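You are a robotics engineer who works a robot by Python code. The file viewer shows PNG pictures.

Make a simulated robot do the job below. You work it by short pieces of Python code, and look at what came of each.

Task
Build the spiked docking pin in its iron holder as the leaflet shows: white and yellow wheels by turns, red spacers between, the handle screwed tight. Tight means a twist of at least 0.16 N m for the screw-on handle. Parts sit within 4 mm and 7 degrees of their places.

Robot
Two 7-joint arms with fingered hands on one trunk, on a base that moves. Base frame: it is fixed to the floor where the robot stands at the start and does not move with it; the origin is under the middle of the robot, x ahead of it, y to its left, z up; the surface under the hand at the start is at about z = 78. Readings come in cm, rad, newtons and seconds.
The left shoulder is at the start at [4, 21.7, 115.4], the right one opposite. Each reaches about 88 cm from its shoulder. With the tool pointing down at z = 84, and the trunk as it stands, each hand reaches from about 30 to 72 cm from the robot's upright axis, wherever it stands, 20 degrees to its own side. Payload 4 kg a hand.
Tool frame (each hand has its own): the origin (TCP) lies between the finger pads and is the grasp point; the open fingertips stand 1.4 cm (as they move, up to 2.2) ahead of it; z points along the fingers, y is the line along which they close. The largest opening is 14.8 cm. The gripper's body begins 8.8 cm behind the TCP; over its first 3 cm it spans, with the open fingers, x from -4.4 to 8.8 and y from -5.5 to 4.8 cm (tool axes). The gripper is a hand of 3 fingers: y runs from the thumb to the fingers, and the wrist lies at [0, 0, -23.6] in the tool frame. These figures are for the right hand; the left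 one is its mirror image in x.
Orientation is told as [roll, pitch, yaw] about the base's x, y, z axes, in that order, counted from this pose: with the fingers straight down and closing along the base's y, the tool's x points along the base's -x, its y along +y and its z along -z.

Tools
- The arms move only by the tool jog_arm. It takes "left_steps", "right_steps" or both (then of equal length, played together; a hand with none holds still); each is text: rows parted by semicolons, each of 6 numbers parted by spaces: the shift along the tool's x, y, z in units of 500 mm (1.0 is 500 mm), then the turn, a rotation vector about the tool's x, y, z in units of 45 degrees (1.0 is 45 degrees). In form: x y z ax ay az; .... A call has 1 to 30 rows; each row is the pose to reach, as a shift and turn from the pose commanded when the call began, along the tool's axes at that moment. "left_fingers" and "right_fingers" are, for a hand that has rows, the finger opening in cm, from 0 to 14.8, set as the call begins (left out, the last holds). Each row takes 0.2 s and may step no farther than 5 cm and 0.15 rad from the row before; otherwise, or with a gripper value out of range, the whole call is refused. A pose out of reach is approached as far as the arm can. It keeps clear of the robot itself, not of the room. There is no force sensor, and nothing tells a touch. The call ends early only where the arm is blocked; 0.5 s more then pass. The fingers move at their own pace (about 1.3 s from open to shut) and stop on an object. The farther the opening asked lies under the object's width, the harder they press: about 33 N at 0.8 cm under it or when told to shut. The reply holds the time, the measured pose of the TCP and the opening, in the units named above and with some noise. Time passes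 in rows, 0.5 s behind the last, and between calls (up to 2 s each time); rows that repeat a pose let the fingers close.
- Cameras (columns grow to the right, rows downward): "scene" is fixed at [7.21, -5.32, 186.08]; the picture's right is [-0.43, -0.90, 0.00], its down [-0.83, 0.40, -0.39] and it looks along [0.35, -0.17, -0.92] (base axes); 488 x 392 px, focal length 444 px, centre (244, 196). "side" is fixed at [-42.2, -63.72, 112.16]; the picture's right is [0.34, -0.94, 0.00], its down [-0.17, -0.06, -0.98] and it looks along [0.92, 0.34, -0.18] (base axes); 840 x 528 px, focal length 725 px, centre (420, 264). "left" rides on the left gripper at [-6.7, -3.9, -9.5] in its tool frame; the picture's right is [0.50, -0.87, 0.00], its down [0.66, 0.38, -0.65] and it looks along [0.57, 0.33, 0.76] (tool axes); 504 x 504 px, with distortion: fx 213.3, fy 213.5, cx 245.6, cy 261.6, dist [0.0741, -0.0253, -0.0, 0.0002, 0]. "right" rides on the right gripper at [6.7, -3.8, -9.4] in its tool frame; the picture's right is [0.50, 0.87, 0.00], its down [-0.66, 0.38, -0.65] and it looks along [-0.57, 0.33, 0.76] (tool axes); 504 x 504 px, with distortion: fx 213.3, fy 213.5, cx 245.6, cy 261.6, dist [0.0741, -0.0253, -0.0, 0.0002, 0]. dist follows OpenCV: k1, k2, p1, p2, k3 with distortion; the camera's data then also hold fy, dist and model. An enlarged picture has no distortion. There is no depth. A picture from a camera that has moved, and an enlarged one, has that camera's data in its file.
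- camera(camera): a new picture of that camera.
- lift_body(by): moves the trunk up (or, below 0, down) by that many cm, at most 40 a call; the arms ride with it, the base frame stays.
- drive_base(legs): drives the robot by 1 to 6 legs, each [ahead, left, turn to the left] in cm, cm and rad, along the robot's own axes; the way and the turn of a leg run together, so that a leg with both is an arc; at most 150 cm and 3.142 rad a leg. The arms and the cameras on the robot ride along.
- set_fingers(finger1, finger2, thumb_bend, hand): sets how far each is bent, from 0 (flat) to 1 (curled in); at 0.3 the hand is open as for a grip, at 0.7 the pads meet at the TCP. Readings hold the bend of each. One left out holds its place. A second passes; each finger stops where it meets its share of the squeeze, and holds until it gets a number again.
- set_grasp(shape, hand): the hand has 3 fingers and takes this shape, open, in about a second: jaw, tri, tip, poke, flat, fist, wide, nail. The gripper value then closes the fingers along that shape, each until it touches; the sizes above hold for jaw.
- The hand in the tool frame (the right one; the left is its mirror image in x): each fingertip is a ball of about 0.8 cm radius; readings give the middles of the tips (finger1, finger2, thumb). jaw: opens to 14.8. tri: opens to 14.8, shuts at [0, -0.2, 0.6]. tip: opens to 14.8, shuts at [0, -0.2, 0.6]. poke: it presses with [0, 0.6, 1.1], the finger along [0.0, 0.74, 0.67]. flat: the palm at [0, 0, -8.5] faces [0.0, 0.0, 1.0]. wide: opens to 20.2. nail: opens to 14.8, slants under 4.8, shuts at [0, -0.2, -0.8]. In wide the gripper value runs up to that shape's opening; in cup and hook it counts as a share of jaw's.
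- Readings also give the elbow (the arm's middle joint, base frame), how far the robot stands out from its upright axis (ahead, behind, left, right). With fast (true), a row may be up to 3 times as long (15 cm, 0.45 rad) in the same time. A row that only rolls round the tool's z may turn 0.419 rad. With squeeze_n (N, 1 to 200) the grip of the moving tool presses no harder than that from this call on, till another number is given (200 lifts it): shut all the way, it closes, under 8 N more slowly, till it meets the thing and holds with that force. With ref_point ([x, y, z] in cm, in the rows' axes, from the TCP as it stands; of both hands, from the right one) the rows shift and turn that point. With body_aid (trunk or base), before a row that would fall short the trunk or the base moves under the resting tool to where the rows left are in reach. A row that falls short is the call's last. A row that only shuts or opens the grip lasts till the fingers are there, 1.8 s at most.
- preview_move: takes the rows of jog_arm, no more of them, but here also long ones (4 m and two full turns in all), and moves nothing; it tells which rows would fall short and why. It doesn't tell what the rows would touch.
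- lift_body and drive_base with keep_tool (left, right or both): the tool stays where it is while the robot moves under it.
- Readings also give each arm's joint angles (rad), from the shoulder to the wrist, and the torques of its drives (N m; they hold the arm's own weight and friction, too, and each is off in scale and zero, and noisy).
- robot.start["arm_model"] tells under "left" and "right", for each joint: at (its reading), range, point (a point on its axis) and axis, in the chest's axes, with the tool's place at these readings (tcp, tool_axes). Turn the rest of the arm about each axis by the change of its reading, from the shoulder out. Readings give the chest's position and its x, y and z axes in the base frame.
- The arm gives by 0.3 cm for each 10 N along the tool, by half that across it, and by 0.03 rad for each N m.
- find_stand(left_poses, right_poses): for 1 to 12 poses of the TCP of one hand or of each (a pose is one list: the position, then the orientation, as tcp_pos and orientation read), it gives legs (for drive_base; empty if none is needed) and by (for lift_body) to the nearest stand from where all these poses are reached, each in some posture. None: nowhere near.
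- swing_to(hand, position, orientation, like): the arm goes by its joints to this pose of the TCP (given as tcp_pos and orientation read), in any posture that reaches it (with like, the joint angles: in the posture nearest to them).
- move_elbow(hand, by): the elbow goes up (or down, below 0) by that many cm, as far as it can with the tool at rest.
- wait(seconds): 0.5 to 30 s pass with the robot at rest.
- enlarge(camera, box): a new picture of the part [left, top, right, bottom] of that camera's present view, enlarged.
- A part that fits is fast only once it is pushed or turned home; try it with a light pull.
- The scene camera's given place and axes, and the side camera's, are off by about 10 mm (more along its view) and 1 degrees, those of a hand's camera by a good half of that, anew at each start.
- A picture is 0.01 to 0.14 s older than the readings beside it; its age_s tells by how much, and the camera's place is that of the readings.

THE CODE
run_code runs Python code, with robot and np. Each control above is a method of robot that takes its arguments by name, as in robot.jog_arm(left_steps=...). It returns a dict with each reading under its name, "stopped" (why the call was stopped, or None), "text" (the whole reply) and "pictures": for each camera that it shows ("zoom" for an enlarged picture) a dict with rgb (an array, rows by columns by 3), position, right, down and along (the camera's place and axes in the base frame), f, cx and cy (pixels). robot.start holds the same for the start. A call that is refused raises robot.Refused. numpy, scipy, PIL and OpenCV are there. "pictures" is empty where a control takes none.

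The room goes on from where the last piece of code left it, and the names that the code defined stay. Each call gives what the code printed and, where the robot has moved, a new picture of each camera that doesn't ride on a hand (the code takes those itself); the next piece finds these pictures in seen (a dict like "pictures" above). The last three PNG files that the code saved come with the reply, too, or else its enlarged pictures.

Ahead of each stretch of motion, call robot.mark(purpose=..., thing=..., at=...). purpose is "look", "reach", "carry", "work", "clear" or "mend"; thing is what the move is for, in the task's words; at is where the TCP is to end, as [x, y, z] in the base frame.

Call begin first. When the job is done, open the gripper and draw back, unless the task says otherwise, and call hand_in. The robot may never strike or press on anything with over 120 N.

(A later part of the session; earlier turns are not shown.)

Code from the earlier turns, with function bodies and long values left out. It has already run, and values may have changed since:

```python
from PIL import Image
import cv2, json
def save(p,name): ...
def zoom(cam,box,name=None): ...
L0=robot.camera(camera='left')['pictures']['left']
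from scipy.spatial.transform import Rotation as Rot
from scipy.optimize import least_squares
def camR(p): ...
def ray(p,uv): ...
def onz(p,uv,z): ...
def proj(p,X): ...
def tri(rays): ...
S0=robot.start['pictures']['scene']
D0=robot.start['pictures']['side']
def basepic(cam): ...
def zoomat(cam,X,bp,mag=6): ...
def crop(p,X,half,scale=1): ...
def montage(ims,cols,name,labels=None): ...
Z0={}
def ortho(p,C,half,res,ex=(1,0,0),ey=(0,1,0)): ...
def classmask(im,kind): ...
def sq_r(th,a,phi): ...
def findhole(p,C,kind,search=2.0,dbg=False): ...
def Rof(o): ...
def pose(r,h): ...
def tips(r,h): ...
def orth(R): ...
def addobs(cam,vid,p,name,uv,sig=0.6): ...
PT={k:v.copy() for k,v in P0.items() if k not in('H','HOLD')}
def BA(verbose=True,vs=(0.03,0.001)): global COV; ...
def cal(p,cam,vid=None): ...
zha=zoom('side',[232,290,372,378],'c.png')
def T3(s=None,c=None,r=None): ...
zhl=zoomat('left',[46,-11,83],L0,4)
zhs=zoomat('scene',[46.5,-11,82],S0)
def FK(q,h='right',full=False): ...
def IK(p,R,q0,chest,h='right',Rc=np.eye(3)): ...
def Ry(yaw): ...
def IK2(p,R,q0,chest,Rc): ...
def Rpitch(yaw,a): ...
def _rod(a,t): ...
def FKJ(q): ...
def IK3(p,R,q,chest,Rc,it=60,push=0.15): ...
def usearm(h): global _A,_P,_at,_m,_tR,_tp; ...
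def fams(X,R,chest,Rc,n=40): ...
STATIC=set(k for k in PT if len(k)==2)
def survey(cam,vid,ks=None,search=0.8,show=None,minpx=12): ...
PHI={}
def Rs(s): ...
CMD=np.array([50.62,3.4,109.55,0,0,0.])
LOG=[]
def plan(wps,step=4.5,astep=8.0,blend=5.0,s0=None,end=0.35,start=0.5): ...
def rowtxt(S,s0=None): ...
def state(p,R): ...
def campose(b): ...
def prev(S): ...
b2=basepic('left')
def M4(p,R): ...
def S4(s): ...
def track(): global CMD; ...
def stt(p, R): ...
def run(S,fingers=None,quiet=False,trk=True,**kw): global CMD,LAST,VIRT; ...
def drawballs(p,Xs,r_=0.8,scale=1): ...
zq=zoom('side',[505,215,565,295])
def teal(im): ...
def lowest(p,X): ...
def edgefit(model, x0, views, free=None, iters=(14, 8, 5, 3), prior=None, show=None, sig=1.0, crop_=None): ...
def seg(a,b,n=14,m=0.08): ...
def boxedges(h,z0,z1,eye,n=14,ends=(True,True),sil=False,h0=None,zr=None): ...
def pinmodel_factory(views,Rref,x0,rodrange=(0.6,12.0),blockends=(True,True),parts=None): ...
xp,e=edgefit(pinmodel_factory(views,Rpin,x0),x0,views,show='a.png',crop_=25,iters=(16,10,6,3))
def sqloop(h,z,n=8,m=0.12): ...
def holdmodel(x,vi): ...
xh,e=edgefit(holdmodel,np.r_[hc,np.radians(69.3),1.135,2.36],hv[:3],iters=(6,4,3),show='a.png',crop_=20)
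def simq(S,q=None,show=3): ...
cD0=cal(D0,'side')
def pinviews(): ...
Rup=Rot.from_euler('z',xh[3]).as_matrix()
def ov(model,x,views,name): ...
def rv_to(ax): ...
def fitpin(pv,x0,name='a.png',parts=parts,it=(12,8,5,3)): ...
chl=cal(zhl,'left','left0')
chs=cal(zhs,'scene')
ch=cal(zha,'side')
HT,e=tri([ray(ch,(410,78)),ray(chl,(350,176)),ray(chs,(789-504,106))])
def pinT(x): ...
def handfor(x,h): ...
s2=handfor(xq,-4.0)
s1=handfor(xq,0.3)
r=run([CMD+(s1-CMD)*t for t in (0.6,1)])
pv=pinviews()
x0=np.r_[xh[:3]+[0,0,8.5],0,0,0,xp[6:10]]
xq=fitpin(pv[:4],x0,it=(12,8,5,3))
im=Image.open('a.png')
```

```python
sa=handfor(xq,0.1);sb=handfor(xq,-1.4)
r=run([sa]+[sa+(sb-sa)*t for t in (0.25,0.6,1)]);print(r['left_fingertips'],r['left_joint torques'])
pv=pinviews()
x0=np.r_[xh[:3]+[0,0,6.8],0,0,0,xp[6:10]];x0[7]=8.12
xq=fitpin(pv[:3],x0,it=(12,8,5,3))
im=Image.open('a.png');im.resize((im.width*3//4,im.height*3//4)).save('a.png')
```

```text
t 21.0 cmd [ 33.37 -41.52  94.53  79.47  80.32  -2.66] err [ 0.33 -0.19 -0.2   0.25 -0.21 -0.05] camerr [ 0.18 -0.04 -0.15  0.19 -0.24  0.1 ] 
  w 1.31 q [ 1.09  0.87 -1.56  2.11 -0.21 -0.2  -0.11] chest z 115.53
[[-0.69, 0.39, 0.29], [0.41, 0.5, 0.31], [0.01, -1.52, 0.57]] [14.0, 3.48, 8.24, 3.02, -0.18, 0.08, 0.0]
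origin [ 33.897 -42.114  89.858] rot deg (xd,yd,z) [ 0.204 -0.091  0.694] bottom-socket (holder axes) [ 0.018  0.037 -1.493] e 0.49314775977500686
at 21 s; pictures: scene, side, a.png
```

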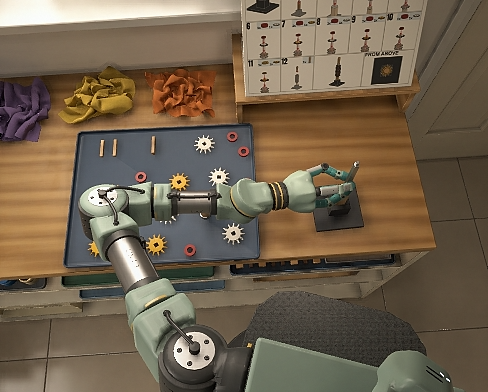

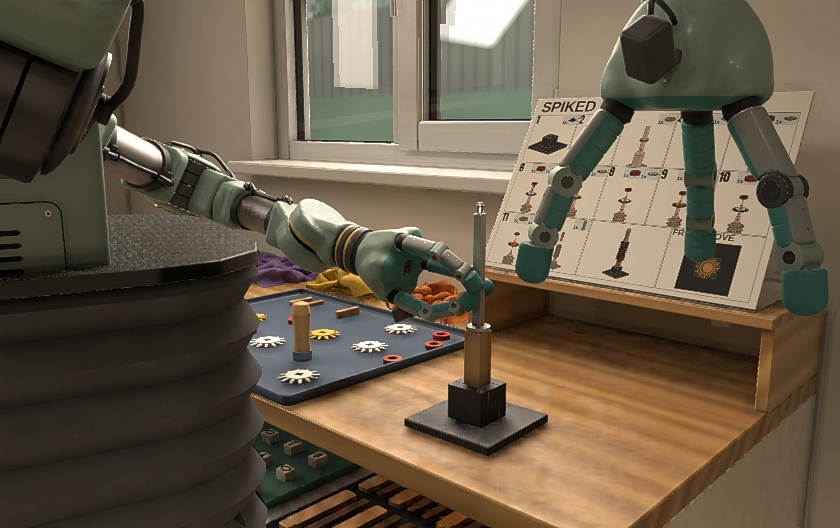

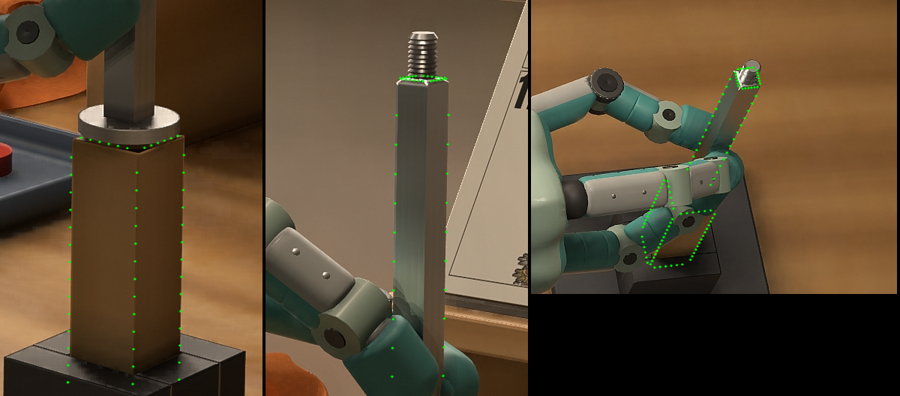

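```python
robot.mark(purpose='work',thing='pin: press home in the holder',at=[33.4,-41.5,91.8])
sb=CMD.copy();sb[2]-=2.72
r=run([CMD+(sb-CMD)*t for t in (0.25,0.55,0.78,0.92,1)]);print(r['left_fingertips'],r['left_joint torques'])
pv=pinviews()
x0=np.r_[xh[:3]+[0,0,4.15],0,0,0,xp[6:10]];x0[7]=8.12
xq=fitpin(pv[:3],x0,it=(12,8,5,3))
im=Image.open('a.png');im.resize((im.width*3//4,im.height*3//4)).save('a.png')
```

```text
t 22.3 cmd [ 33.37 -41.52  91.81  79.47  80.32  -2.66] err [ 0.3  -0.18  0.11  0.09 -0.41  0.16] camerr [ 0.15 -0.16  0.01  0.06 -0.41  0.17] 
  w 1.31 q [ 1.    0.86 -1.5   2.06 -0.27 -0.16 -0.13] chest z 115.7
[[-0.59, 0.49, 0.21], [0.41, 0.5, 0.31], [0.01, -1.52, 0.57]] [10.34, 5.33, 5.54, 1.82, -0.06, 0.2, -0.02]
origin [ 33.912 -42.107  87.506] rot deg (xd,yd,z) [-0.178 -0.214  0.484] bottom-socket (holder axes) [ 0.047 -0.028 -3.845] e 0.5155692127853675
at 22 s; pictures: scene, side, a.png
```

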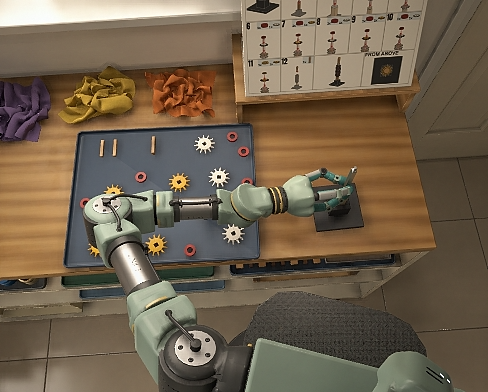

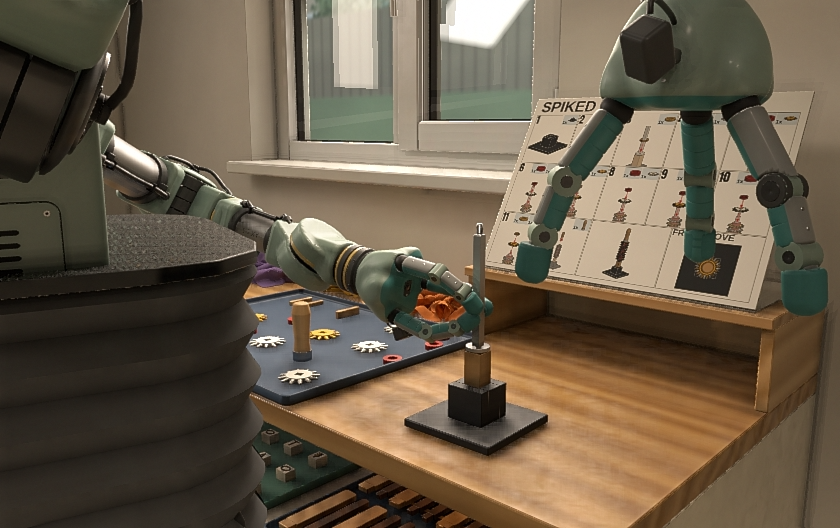

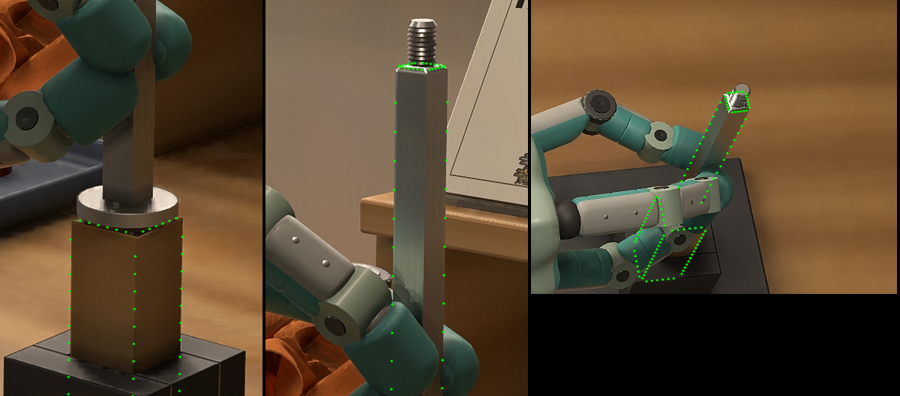

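```python
robot.mark(purpose='clear',thing='pin',at=[35,-35,95])
r=robot.set_grasp(shape='nail',hand='left');LAST=r;print(r['stopped'],r['left_fingertips'],r['left_bend'],r['left_gripper_width'])
pv=pinviews()
x0=np.r_[xh[:3]+[0,0,4.3],0,0,0,xp[6:10]];x0[7]=8.12
xq=fitpin(pv[:3],x0,it=(12,8,5,3))
im=Image.open('a.png');im.resize((im.width*3//4,im.height*3//4)).save('a.png')
for k in sorted(STATIC):print(k,PT[k],np.round([p[2] for p in PHI.get(k,[])],1))
```

```text
None [[-6.25, 3.59, 0.82], [6.68, 3.9, 0.75], [0.0, -7.64, 0.83]] [0.35, 0.32, 0.33] 13.7
origin [ 33.848 -42.098  87.515] rot deg (xd,yd,z) [ 0.096 -0.044 -1.234] bottom-socket (holder axes) [ 0.008  0.073 -3.836] e 0.38354704775887577
B1 [47.176  9.405 78.855] []
B2 [57.148 11.393 78.856] []
R1 [ 64.058 -27.611  79.255] []
R2 [ 58.605 -28.29   79.255] []
R3 [ 49.982 -24.967  79.255] []
R4 [64.213 -0.948 79.255] []
R5 [56.165  3.341 79.254] []
R6 [63.782 14.459 79.255] []
R7 [40.311 -4.382 79.255] []
W1 [ 65.486 -19.943  79.256] [11.6 11.5 11.6]
W2 [ 54.792 -19.195  79.256] []
W3 [51.599 -3.193 79.256] [56.1 56. ]
W4 [ 39.264 -15.769  79.256] [3.2 3.5]
Y1 [58.234 -9.338 79.256] [88.7 89.1 88.7 88.6]
Y2 [62.969  7.219 79.256] [ 0.1 89.7 89.8 89.7]
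Y3 [51.416 15.287 79.256] [4.9]
Y4 [45.281  2.486 79.257] [5.3]
at 24 s; pictures: scene, side, a.png
```

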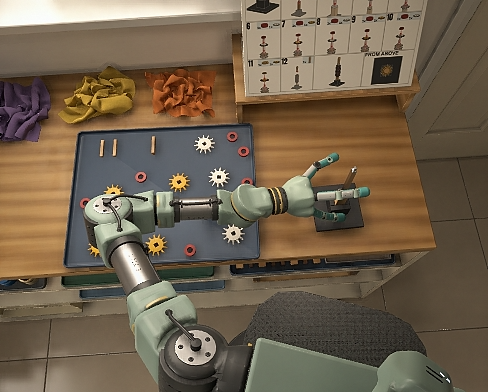

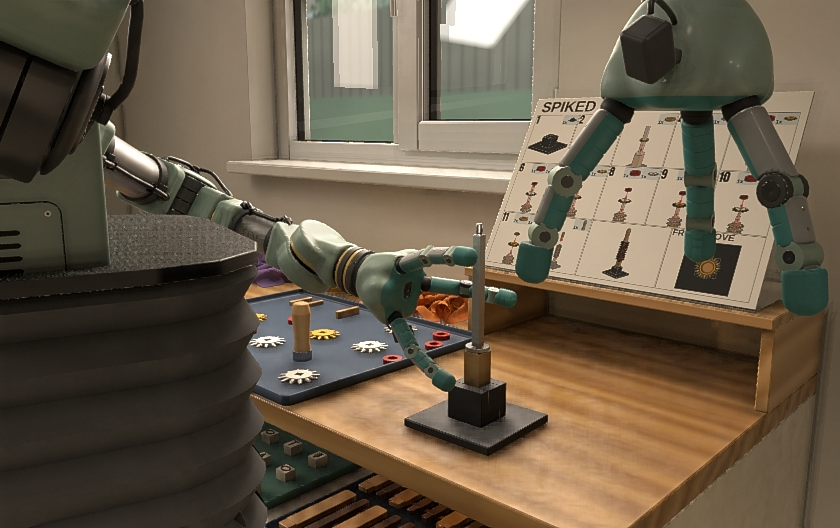

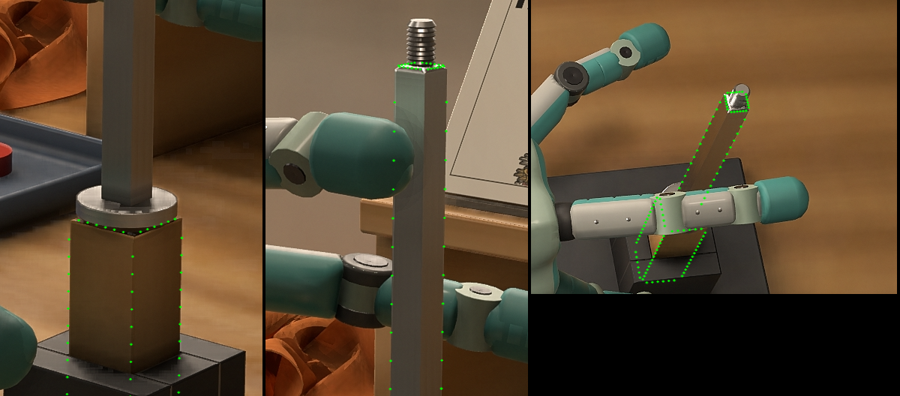

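```python
def restate(yaw,pitch):
    o=least_squares(lambda e:Rot.from_matrix(Rs(np.r_[0,0,0,e])@Rs(CMD).T).as_rotvec(),[yaw,pitch,0]);return o.x
B=PT['B2']
S=plan([[35,-36,95,72,82,-3],[45,-17,101,55,58],[B[0]-1,B[1]-3,97,28,8],[B[0],B[1],92,25,0]],blend=[3,10,4],step=4.3,astep=7.5)
Q=simq(S,show=1);print(np.abs(np.diff(Q,axis=0)).max(0))
print(robot.preview_move(left_steps=rowtxt(S))['text'])
```

```text
0 [ 34. -40.  93.  77.  81.  -3.] [ 0.98  0.91 -1.47  2.05 -0.31 -0.03 -0.15] elb [ 46.   9. 102.]
1 [ 35. -37.  95.  73.  81.  -3.] [ 1.    1.   -1.45  2.05 -0.34  0.16 -0.19] elb [ 46.  12. 104.]
2 [ 37. -33.  96.  69.  78.  -3.] [ 1.14  1.11 -1.55  2.05 -0.38  0.33 -0.18] elb [ 46.  15. 108.]
3 [ 39. -29.  97.  66.  74.  -2.] [ 1.33  1.2  -1.68  2.03 -0.49  0.51 -0.12] elb [ 46.  18. 112.]
4 [ 40. -26.  98.  63.  69.  -1.] [ 1.47  1.28 -1.76  1.99 -0.62  0.71 -0.07] elb [ 45.  20. 114.]
5 [ 42. -22.  99.  59.  64.  -1.] [ 1.58  1.34 -1.79  1.93 -0.77  0.94 -0.07] elb [ 44.  22. 115.]
6 [ 44. -18. 100.  56.  58.  -0.] [ 1.67  1.38 -1.8   1.87 -0.92  1.17 -0.1 ] elb [ 43.  23. 116.]
7 [ 46. -14. 100.  52.  52.  -0.] [ 1.74  1.4  -1.81  1.8  -1.08  1.4  -0.18] elb [ 42.  24. 117.]
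8 [ 48. -11. 100.  48.  45.  -0.] [ 1.8   1.41 -1.81  1.74 -1.24  1.6  -0.28] elb [ 42.  24. 117.]
9 [49. -7. 99. 45. 39.  0.] [ 1.85  1.43 -1.82  1.7  -1.41  1.77 -0.39] elb [ 42.  24. 117.]
10 [51. -4. 99. 41. 32.  0.] [ 1.89  1.44 -1.84  1.67 -1.58  1.91 -0.52] elb [ 41.  25. 117.]
11 [52. -1. 98. 38. 26.  0.] [ 1.93  1.46 -1.85  1.66 -1.75  2.02 -0.65] elb [ 41.  26. 117.]
12 [54.  3. 98. 34. 19.  0.] [ 1.97  1.49 -1.86  1.67 -1.92  2.1  -0.78] elb [ 40.  26. 117.]
13 [55.  6. 97. 30. 12.  0.] [ 2.    1.54 -1.87  1.68 -2.08  2.16 -0.9 ] elb [ 39.  28. 117.]
14 [56.  9. 96. 27.  6.  0.] [ 1.99  1.59 -1.88  1.72 -2.19  2.12 -0.96] elb [ 38.  29. 116.]
15 [57. 11. 93. 26.  2.  0.] [ 1.96  1.63 -1.9   1.76 -2.22  2.02 -0.94] elb [ 37.  30. 115.]
16 [57. 11. 92. 25.  0.  0.] [ 1.95  1.65 -1.92  1.78 -2.23  1.96 -0.93] elb [ 36.  30. 115.]
[0.182 0.11  0.132 0.07  0.17  0.237 0.131]
every row is in reach
left fingertips at the last pose, as now bent (base frame): [[61.6, 18.1, 91.3], [48.9, 12.0, 91.3], [60.5, 3.9, 91.3]]
at 24 s; pictures: scene, side
```

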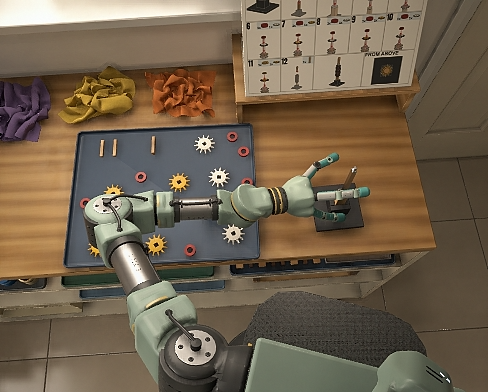

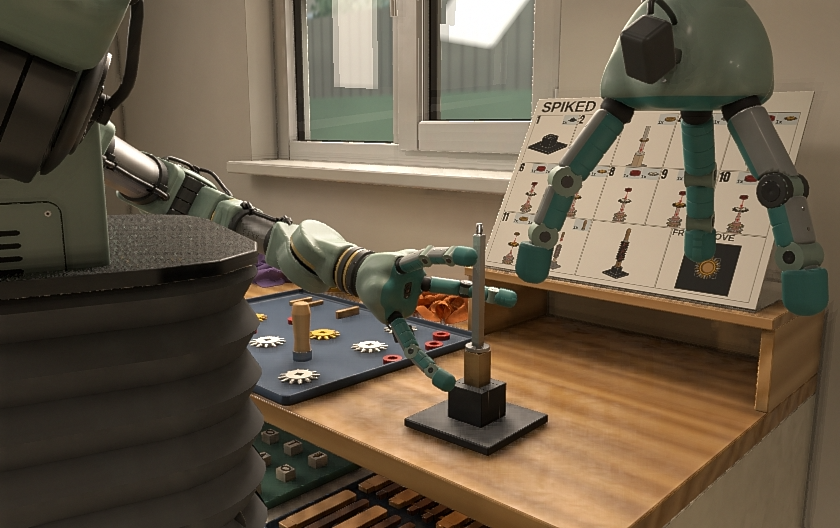

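```python
robot.mark(purpose='reach',thing='first brass washer',at=[B[0],B[1],79.5])
r=run(S,fingers=3.8);print(r['left_fingertips'],r['left_bend'])
print(survey('left','left5'));sd=BA()
b5=basepic('left');TP=CMD[:3]+np.array(LAST['left_fingertips'])@Rs(CMD).T
zs=zoomat('side',TP.mean(0)+[0,0,2],cD0,6);zl=zoom('left',[110,110,390,390])
montage([drawballs(cal(zs,'side'),TP,scale=2)[250:850,450:1250],drawballs(cal(zl,'left'),TP)],2,'a.png')
```

```text
t 28.2 cmd [57.15 11.39 92.   25.    0.    0.  ] err [ 0.   -0.2  -0.04 -0.13 -0.13  0.38] camerr [ 0.07 -0.05 -0.05 -0.05 -0.1   0.35] 
  w 3.79 q [ 1.86  1.66 -1.81  1.79 -2.23  1.97 -0.93] chest z 115.01
[[-2.3, 1.44, -0.76], [2.37, 1.33, -0.89], [-0.05, -2.75, -0.83]] [0.64, 0.64, 0.53]
['B1', 'B2', 'R4', 'R5', 'R6', 'R7', 'Y1', 'Y2']
scene [-0.62   0.199  1.285] [-0.508 -0.522  1.299] sd [0.204 0.175 0.158] [0.082 0.105 0.078] rms 0.39
side [-0.389 -0.021 -0.453] [-0.255 -0.221 -0.018] sd [0.19  0.063 0.193] [0.023 0.082 0.023] rms 0.25
left [0.041 0.218 0.481] [-0.38  -0.509 -0.312] sd [0.046 0.054 0.048] [0.041 0.063 0.07 ] rms 0.28
right [-0.676  0.266 -1.578] [ 0.227 -0.137  0.231] sd [0.106 0.081 0.102] [0.065 0.072 0.078] rms 0.34
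ties {'zB': np.float64(78.851), 'zH': np.float64(83.157), 'zR': np.float64(79.255), 'zW': np.float64(79.256)} sd [0.042 0.044 0.04  0.04 ]
bad []
at 28 s; pictures: scene, side, a.png
```

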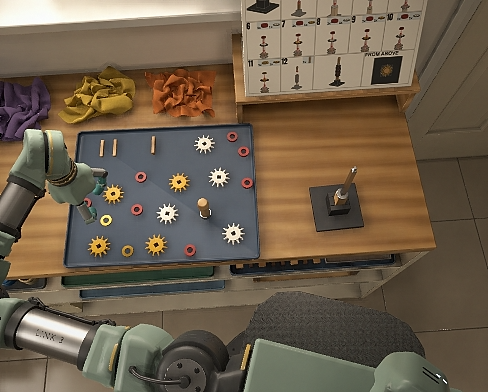

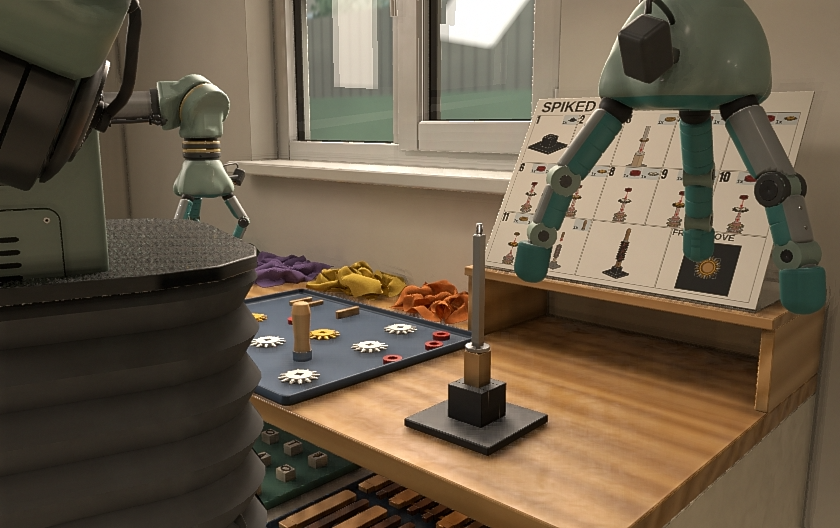

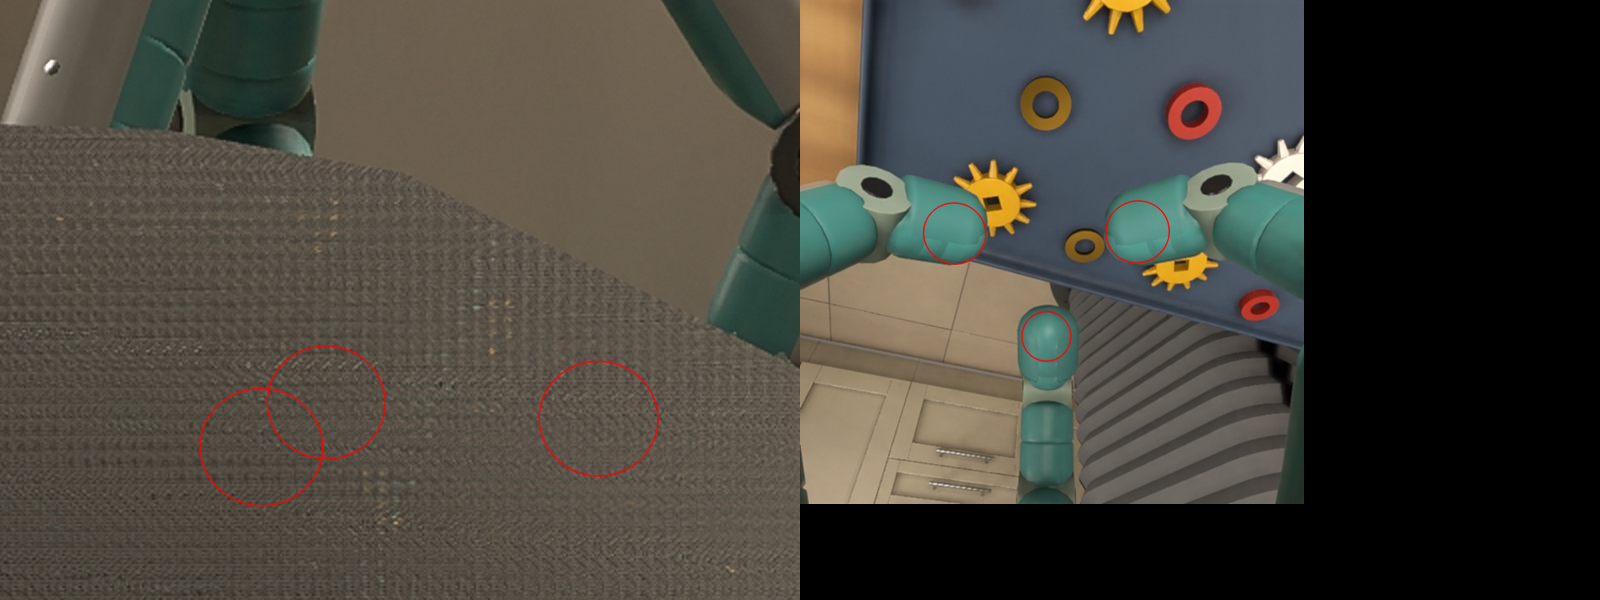

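```python
def toolcam(p):
    # calibrated picture expressed in the tool frame
    pc_,Rc_=campose(p);q=cal(p,'left');o=dict(q);o['position']=Rc_.T@(q['position']-pc_)
    for k in('right','down','along'):o[k]=Rc_.T@q[k]
    return o
u1=np.array([-0.866,0.5,0]);t1=np.array([-0.5,-0.866,0])
def fingerside(b,w):
    return ortho(toolcam(b),u1*5+t1*w+[0,0,-1.5],5,0.02,ex=u1,ey=(0,0,-1))[0]
zn=zoom('left',[40,120,260,340])
ims=[fingerside(L0,0.95),fingerside(b2,0.95),fingerside(zn,0.95)]
for im,(rr,zz) in zip(ims,[(8.25,0.61),(2.48,0.58),(2.71,-0.76)]):
    cv2.circle(im,(int(250+(rr-5)/.02),int(250+(zz+1.5)/.02)),40,(255,0,0),1)
# profile of the right hand's finger1 (open) from the side camera
pr_,Rr_=pose(robot.start,'right');pR,RR_=campose_r=(np.array([2.64,-62.9,104.3]),Rof([0,0.001,-0.712]))
ur=RR_@np.array([0.866,0.5,0]);c_=pR+RR_@np.array([7.16,4.1,0.62])
ims.append(ortho(cal(zq,'side'),c_+[0,0,0.9],2.5,0.01,ex=ur,ey=(0,0,1))[0]);cv2.circle(ims[-1],(250,340),80,(255,0,0),1)
montage(ims,4,'a.png')
```

```text
at 28 s; pictures: none, as the robot has not moved
```

View /workdir/runs/start0/a.png

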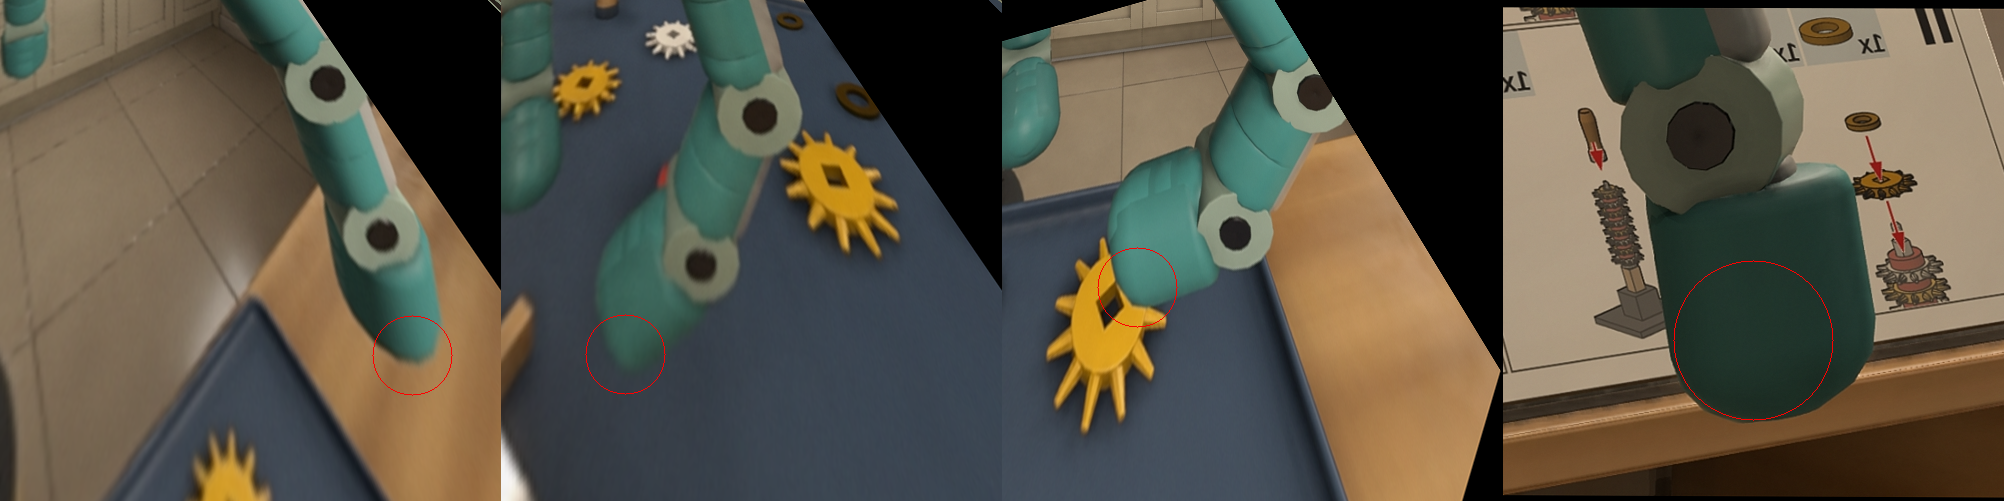

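```python
# tray rim: outer top edge fit from scene + side + left views
cS0=cal(S0,'scene');cD0=cal(D0,'side')
zr=zoomat('side',[45,-24,79],cD0,6);zr2=zoomat('scene',PT['R3'],cS0,6);zr3=zoomat('scene',PT['R7'],cS0,6)
nT=np.array([np.cos(np.radians(-24.2)),np.sin(np.radians(-24.2)),0]);vT=np.array([-nT[1],nT[0],0])
ims=[]
for p,C in((cal(zr2,'scene'),PT['R3']),(cal(Z0['right','R3'],'right','right0'),PT['R3']),(cal(Z0['side','R3'],'side'),PT['R3']),(cal(zr3,'scene'),PT['R7']),(cal(Z0['left','R7'],'left','left0'),PT['R7']),(cal(Z0['side','R7'],'side'),PT['R7'])):
    im,n=ortho(p,[C[0],C[1],79.45],3.5,0.025,ex=-vT,ey=nT);im=np.clip(im*1.6,0,255).astype(np.uint8)
    for k in range(-3,4):cv2.line(im,(n+40*k,n-3),(n+40*k,n+3),(0,255,0));cv2.line(im,(n-3,n+40*k),(n+3,n+40*k),(0,255,0))
    ims.append(im)
montage(ims,6,'a.png');save(zr,'b.png')
```

```text
at 28 s; pictures: a.png, b.png
```

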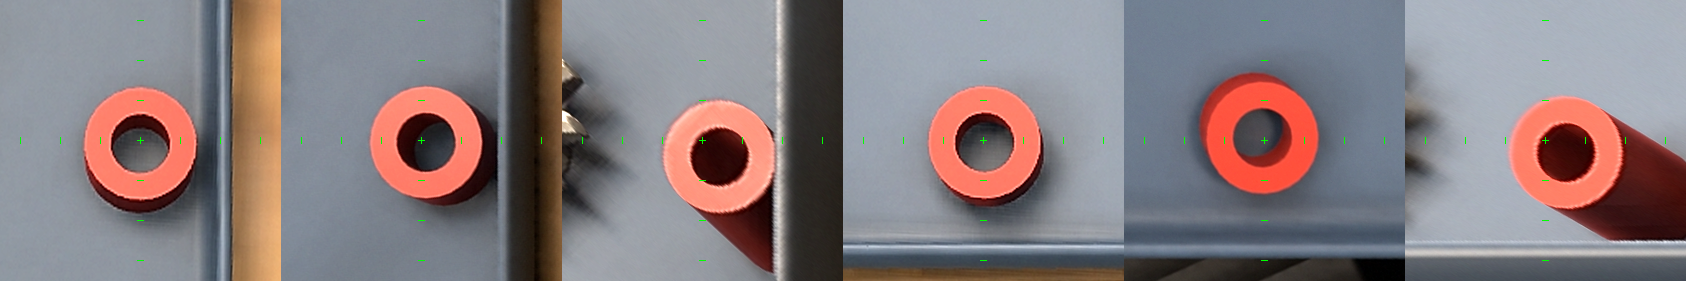

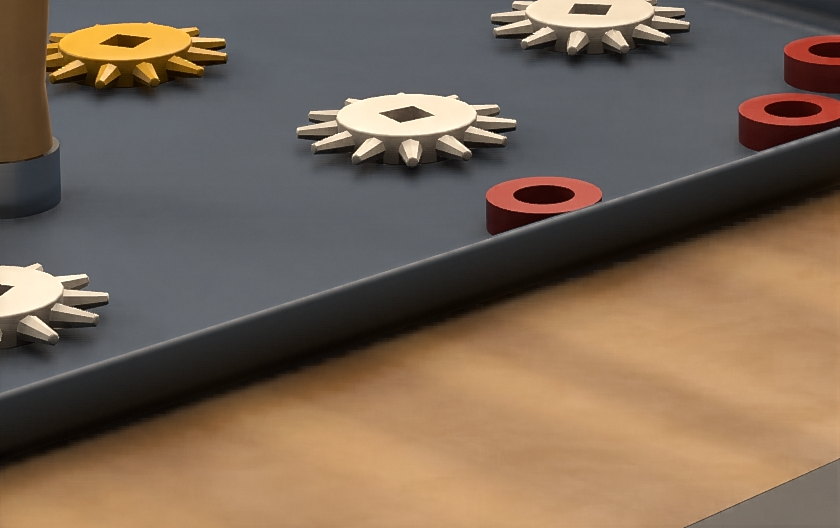

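```python
FLOOR=78.455
PH={'W1':11.6,'W2':57.1,'W3':56.1,'W4':3.2,'Y1':88.8,'Y2':89.8,'Y3':4.9,'Y4':5.3}
RIM=dict(vr=PT['R3']@vT-1.83,uf=PT['R7']@nT-2.42,vl=PT['R6']@vT+3.55,ub=PT['R1']@nT+3.75)
HP=np.array([47.2,-11.8])
def e2(a): a=np.radians(a);return np.array([np.cos(a),np.sin(a),0])
def fingersph(r,shape):
    al=np.radians(81 if shape=='nail' else 60-(r-2.2)*8);out=[]
    for o,d,rad in((0.2,-0.2,1.0),(0.17,-0.7,1.0),(0.15,-1.1,1.0),(-0.1,-2.1,0.95)):
        out.append((r-(d*np.sin(al)-o*np.cos(al)),o*np.sin(al)+d*np.cos(al),rad))
    out=np.array(out);low=(out[:,1]+out[:,2]).max();out[:,1]=low-out[:,1]
    k=out[-1]+([1.6,2.8,0.1] if shape=='nail' else [1.15,3.0,0.1]);return np.vstack([out,k])
def room(k,yaw,r,shape,left,off=(0,0,0),lift=0.0):
    C=np.array([*PT[k][:2],FLOOR+lift])+off;F=fingersph(r,shape);best=(9,'')
    X=np.array([C+e2(yaw+a)*f[0]+[0,0,f[1]] for a in(30,150,270) for f in F]);rad=np.tile(F[:,2],3)
    for j in left:
        if j==k:continue
        if j[0] in'WY':
            a0=PH[j]+(15 if j[0]=='Y' else 0);P=np.array([[*(PT[j]+e2(a0+30*i)*rr)[:2],FLOOR+0.4] for i in range(12) for rr in(2.7,2.1)]);d=(np.linalg.norm(X[:,None]-P,axis=2)-np.tile([0.14,0.27],12)).min(1)-rad
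        else:
            h=0.8 if j[0]=='R' else 0.4;d=np.hypot(np.clip(np.linalg.norm(X[:,:2]-PT[j][:2],axis=1)-1.4,0,None),np.clip(X[:,2]-FLOOR-h,0,None))-rad
        if d.min()<best[0]:best=(d.min(),j)
    u=X@nT;v=X@vT;hz=np.clip(X[:,2]-79.45,0,None)
    d=np.hypot(np.clip(np.min([v-RIM['vr'],u-RIM['uf'],RIM['vl']-v,RIM['ub']-u],axis=0),0,None),hz)-rad
    if d.min()<best[0]:best=(d.min(),'rim')
    d=np.linalg.norm(X[:,:2]-HP,axis=1)-1.4-rad
    if d.min()<best[0]:best=(d.min(),'handle')
    return best
left=set(STATIC)
for k in sorted(STATIC):
    out=[]
    for shape in('nail','jaw'):
        if k[0] in'WY':
            ys=[(PH[k]+(0 if k[0]=='Y' else 15))%30+30*i for i in range(-2,2)];r_=3.9
        else: ys=np.arange(-60,60,3);r_=2.6
        rs=[(room(k,y,r_,shape,left),y) for y in ys];b=max(rs);out.append(f'{shape}: yaw {b[1]:.0f} room {b[0][0]:.2f} {b[0][1]}')
    print(k,PT[k],*out,sep=' | ')
```

```text
B1 | [47.178  9.397 78.851] | nail: yaw -54 room -0.03 rim | jaw: yaw -54 room 0.34 rim
B2 | [57.18  11.385 78.851] | nail: yaw -36 room 0.61 Y2 | jaw: yaw -39 room 0.95 Y2
R1 | [ 64.074 -27.72   79.255] | nail: yaw 9 room 0.39 rim | jaw: yaw 3 room 0.88 rim
R2 | [ 58.607 -28.397  79.255] | nail: yaw 36 room -0.50 rim | jaw: yaw 36 room -0.26 rim
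R3 | [ 49.965 -25.06   79.255] | nail: yaw 36 room -0.80 rim | jaw: yaw 36 room -0.65 rim
R4 | [64.248 -0.997 79.255] | nail: yaw 21 room 2.60 Y2 | jaw: yaw 18 room 3.02 Y2
R5 | [56.183  3.31  79.255] | nail: yaw 39 room 1.72 B2 | jaw: yaw 42 room 2.17 Y2
R6 | [63.83  14.45  79.255] | nail: yaw -27 room 0.24 rim | jaw: yaw -27 room 0.69 rim
R7 | [40.288 -4.42  79.255] | nail: yaw -54 room -0.41 rim | jaw: yaw -54 room -0.19 rim
W1 | [ 65.511 -20.036  79.256] | nail: yaw 27 room 0.19 rim | jaw: yaw 27 room 0.98 rim
W2 | [ 54.792 -19.278  79.256] | nail: yaw 12 room 1.94 R2 | jaw: yaw 12 room 2.80 R2
W3 | [51.604 -3.236 79.256] | nail: yaw -49 room 0.95 Y1 | jaw: yaw -49 room 1.63 Y1
W4 | [ 39.234 -15.83   79.255] | nail: yaw 48 room 0.89 rim | jaw: yaw 48 room 1.67 rim
Y1 | [58.248 -9.404 79.256] | nail: yaw 59 room 2.15 handle | jaw: yaw 59 room 2.95 handle
Y2 | [63.009  7.193 79.255] | nail: yaw -30 room 1.07 B2 | jaw: yaw -30 room 1.39 B2
Y3 | [51.432 15.29  79.256] | nail: yaw -55 room 0.09 B2 | jaw: yaw -55 room 0.53 B2
Y4 | [45.274  2.46  79.256] | nail: yaw -55 room 0.32 rim | jaw: yaw -55 room 0.81 W3
at 28 s; pictures: none, as the robot has not moved
```

```python
print([(y,round(room('B2',y,2.7,'nail',left)[0],2)) for y in range(13,40,3)])
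y=max(range(13,40,1),key=lambda y:room('B2',y,2.7,'nail',left)[0]);B=PT['B2']
r=run(plan([[B[0],B[1],81.5,y],[B[0],B[1],78.85,y]],blend=1.5,step=3.5,end=0.15));print(r['left_fingertips'],r['left_joint torques'],LOG[-2]['tq'])
zl=zoom('left',[110,110,390,390]);zs=zoomat('scene',B,cS0,6);montage([zl['rgb'],zs['rgb']],2,'a.png')
o=findhole(cal(zl,'left'),B,'B',0.8);pc_,Rc_=campose(zl);print(Rc_.T@(o['X']-pc_),o['r'])
```

```text
[(13, np.float64(0.14)), (16, np.float64(0.14)), (19, np.float64(0.2)), (22, np.float64(0.3)), (25, np.float64(0.44)), (28, np.float64(0.5)), (31, np.float64(0.36)), (34, np.float64(0.25)), (37, np.float64(0.16))]
t 29.9 cmd [57.18 11.39 78.85 27.    0.    0.  ] err [-0.12  0.05 -0.06 -0.1   0.2   0.44] camerr [-0.03 -0.01 -0.03  0.08  0.22  0.48] 
  w 3.79 q [ 1.62  1.58 -2.04  1.71 -2.02  1.37 -0.62] chest z 115.01
[[-2.3, 1.44, -0.76], [2.37, 1.33, -0.89], [-0.05, -2.75, -0.83]] [5.41, 0.64, 7.28, 0.12, -0.17, 0.0, 0.07] [4.28, -4.28, 7.83, 0.13, -0.07, 0.09, 0.11]
Traceback (most recent call last):
  File "code44", line 6, in <module>
    o=findhole(cal(zl,'left'),B,'B',0.8);pc_,Rc_=campose(zl);print(Rc_.T@(o['X']-pc_),o['r'])
                                                                          ~^^^^^
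TypeError: 'NoneType' object is not subscriptable
at 30 s; pictures: scene, side, a.png
```

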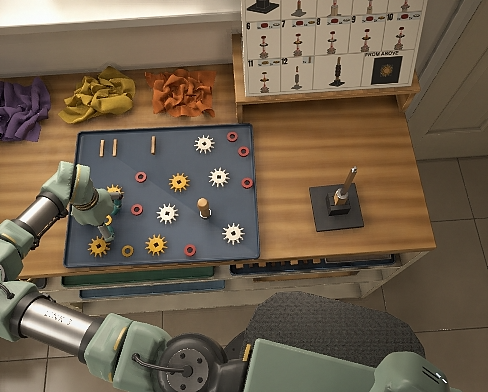

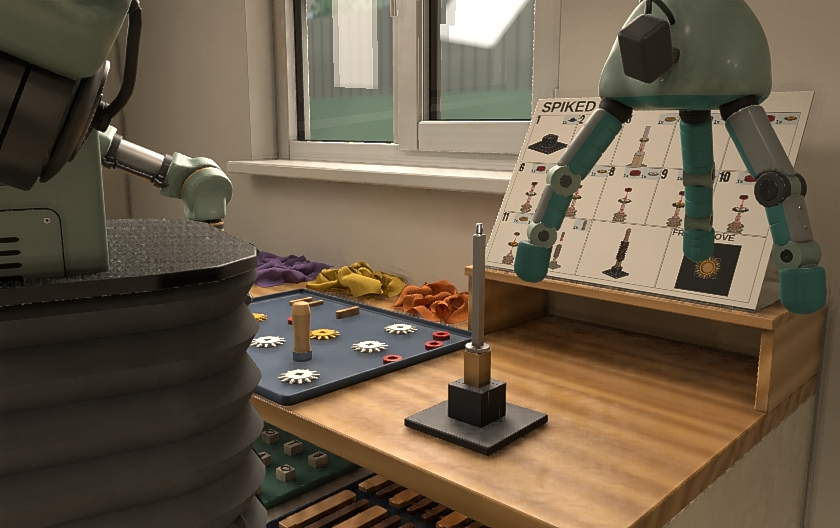

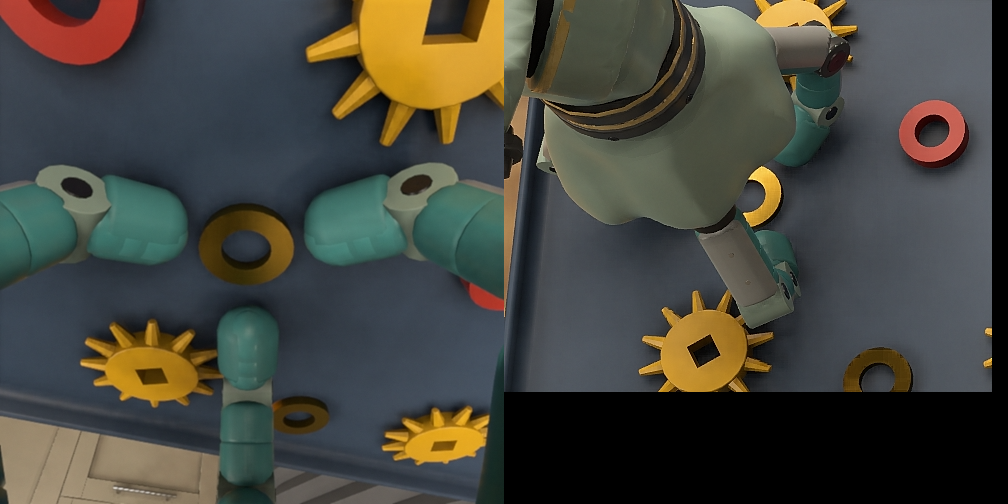

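```python
def force(tq1,tq0,q=None):
    q=np.array(LAST['left_joint angles']);p,R,J,_=FKJ(q);Rc=np.array(LAST['chest axes']).T
    Jl=J[:3]/100;w=np.array([1/.4,1/.4,1/.25,1/.2,1/.06,1/.06,1/.05])
    F=np.linalg.lstsq((Jl.T*w[:,None]),-(np.array(tq1)-tq0)*w,rcond=None)[0];return Rc@F
tq0=np.array(LAST['left_joint torques']);zl0=zl
r=run([CMD-[0,0,0.2,0,0,0]],trk=False);print(r['left_fingertips'],r['left_joint torques'],force(r['left_joint torques'],tq0))
zl=zoom('left',[110,110,390,390]);d=np.abs(zl['rgb'].astype(int)-zl0['rgb']).astype(np.uint8)*3;montage([zl['rgb'],d],2,'a.png')
```

```text
t 30.5 cmd [57.15 11.38 78.64 27.08  0.03 -0.  ] err [ 0.04 -0.03 -0.01 -0.04  0.07  0.37] camerr [0.16 0.1  0.06 0.07 0.12 0.34] 
  w 3.79 q [ 1.62  1.58 -2.04  1.71 -2.02  1.36 -0.62] chest z 115.01
[[-2.3, 1.44, -0.76], [2.37, 1.33, -0.89], [-0.05, -2.75, -0.83]] [4.71, -0.29, 7.11, 0.28, 0.06, 0.0, 0.16] [0.417 1.034 1.556]
at 30 s; pictures: scene, side, a.png
```

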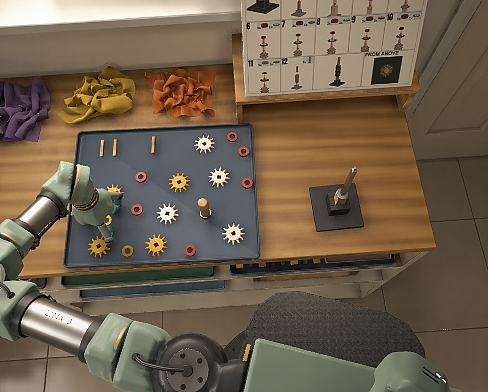

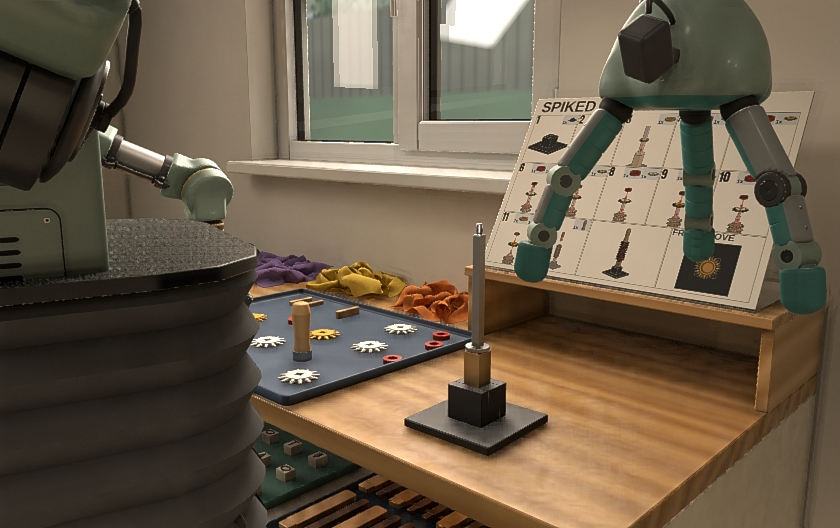

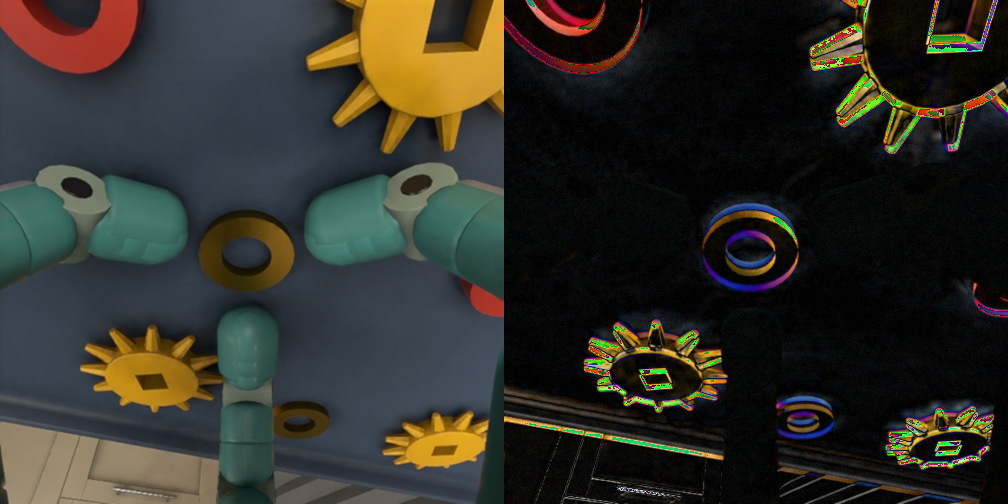

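```python
tq0=np.array(LAST['left_joint torques']);zl0=zl
r=run([CMD-[0,0,0.25,0,0,0]],trk=False);print(r['left_fingertips'],r['left_joint torques'],force(r['left_joint torques'],tq0))
zl=zoom('left',[110,110,390,390]);d=np.clip(np.abs(zl['rgb'].astype(int)-zl0['rgb'])*3,0,255).astype(np.uint8);montage([zl['rgb'],d],2,'a.png')
```

```text
t 31.2 cmd [57.15 11.38 78.39 27.08  0.03 -0.  ] err [ 0.03  0.02  0.05 -0.04  0.07  0.37] camerr [ 0.01 -0.04  0.2  -0.02  0.16  0.37] 
  w 3.83 q [ 1.62  1.57 -2.05  1.7  -2.01  1.35 -0.62] chest z 115.01
[[-2.33, 1.38, -0.87], [2.29, 1.29, -0.78], [-0.05, -2.75, -0.83]] [5.28, -0.06, 6.95, -0.27, -0.06, 0.01, 0.01] [-0.322 -0.766 -0.478]
at 31 s; pictures: scene, side, a.png
```

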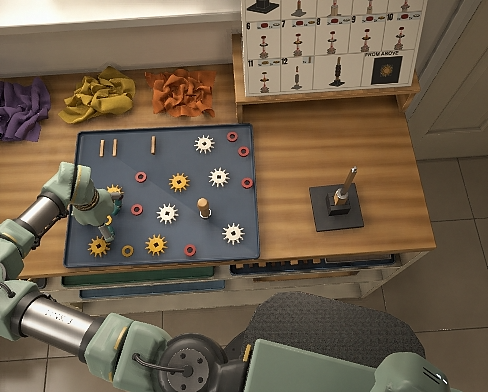

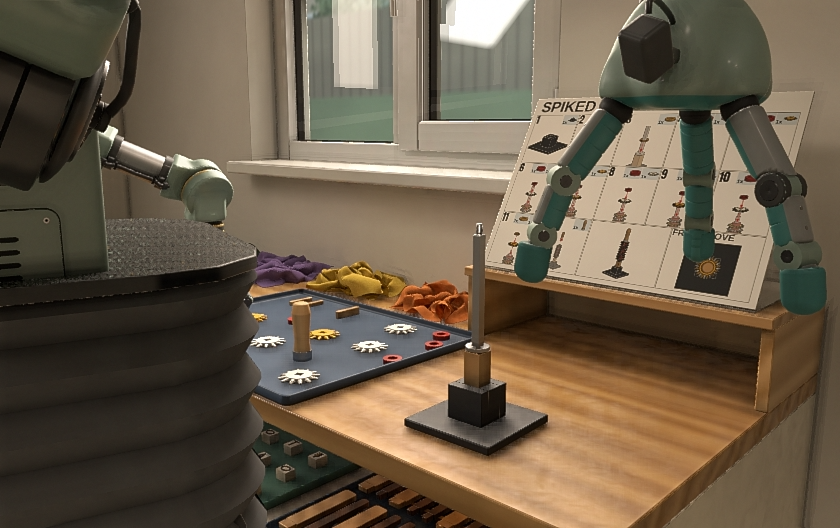

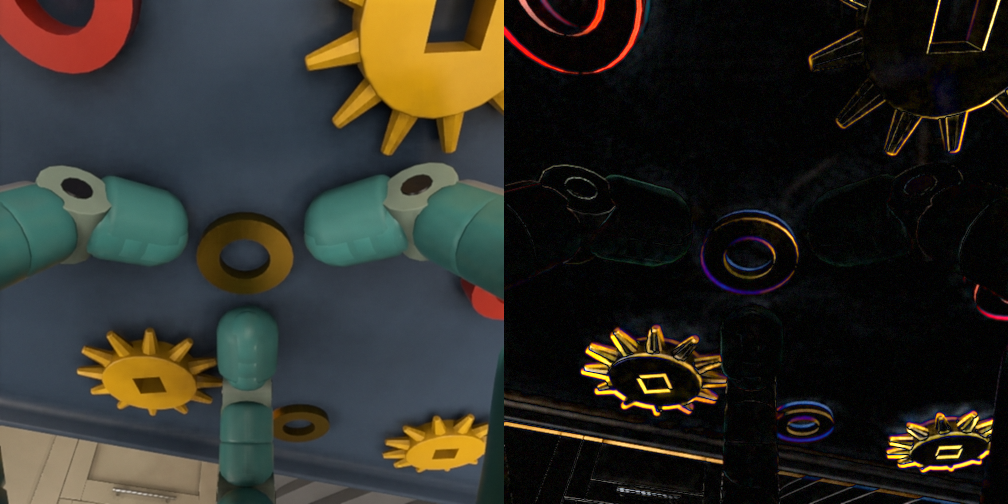

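```python
print(survey('left','left6',ks=STATIC-{'B2'}))
r=run([CMD],fingers=0,squeeze_n=5,trk=False);print(r['left_fingertips'],r['left_bend'])
zl=zoom('left',[170,180,330,340]);zs=zoomat('scene',B,cS0,6);montage([zl['rgb'],zs['rgb']],2,'a.png')
```

```text
['B1', 'R6', 'Y2', 'Y3', 'Y4']
t 32.0 cmd [57.15 11.38 78.39 27.08  0.03 -0.  ] err [ 0.08 -0.02  0.06 -0.04  0.07  0.31] camerr [ 0.06 -0.09  0.21 -0.03  0.1   0.34] 
  w 2.51 q [ 1.62  1.57 -2.05  1.7  -2.01  1.35 -0.62] chest z 115.01
[[-1.78, 0.89, -0.77], [1.72, 1.04, -0.84], [-0.04, -2.0, -0.81]] [0.69, 0.69, 0.57]
at 32 s; pictures: scene, side, a.png
```

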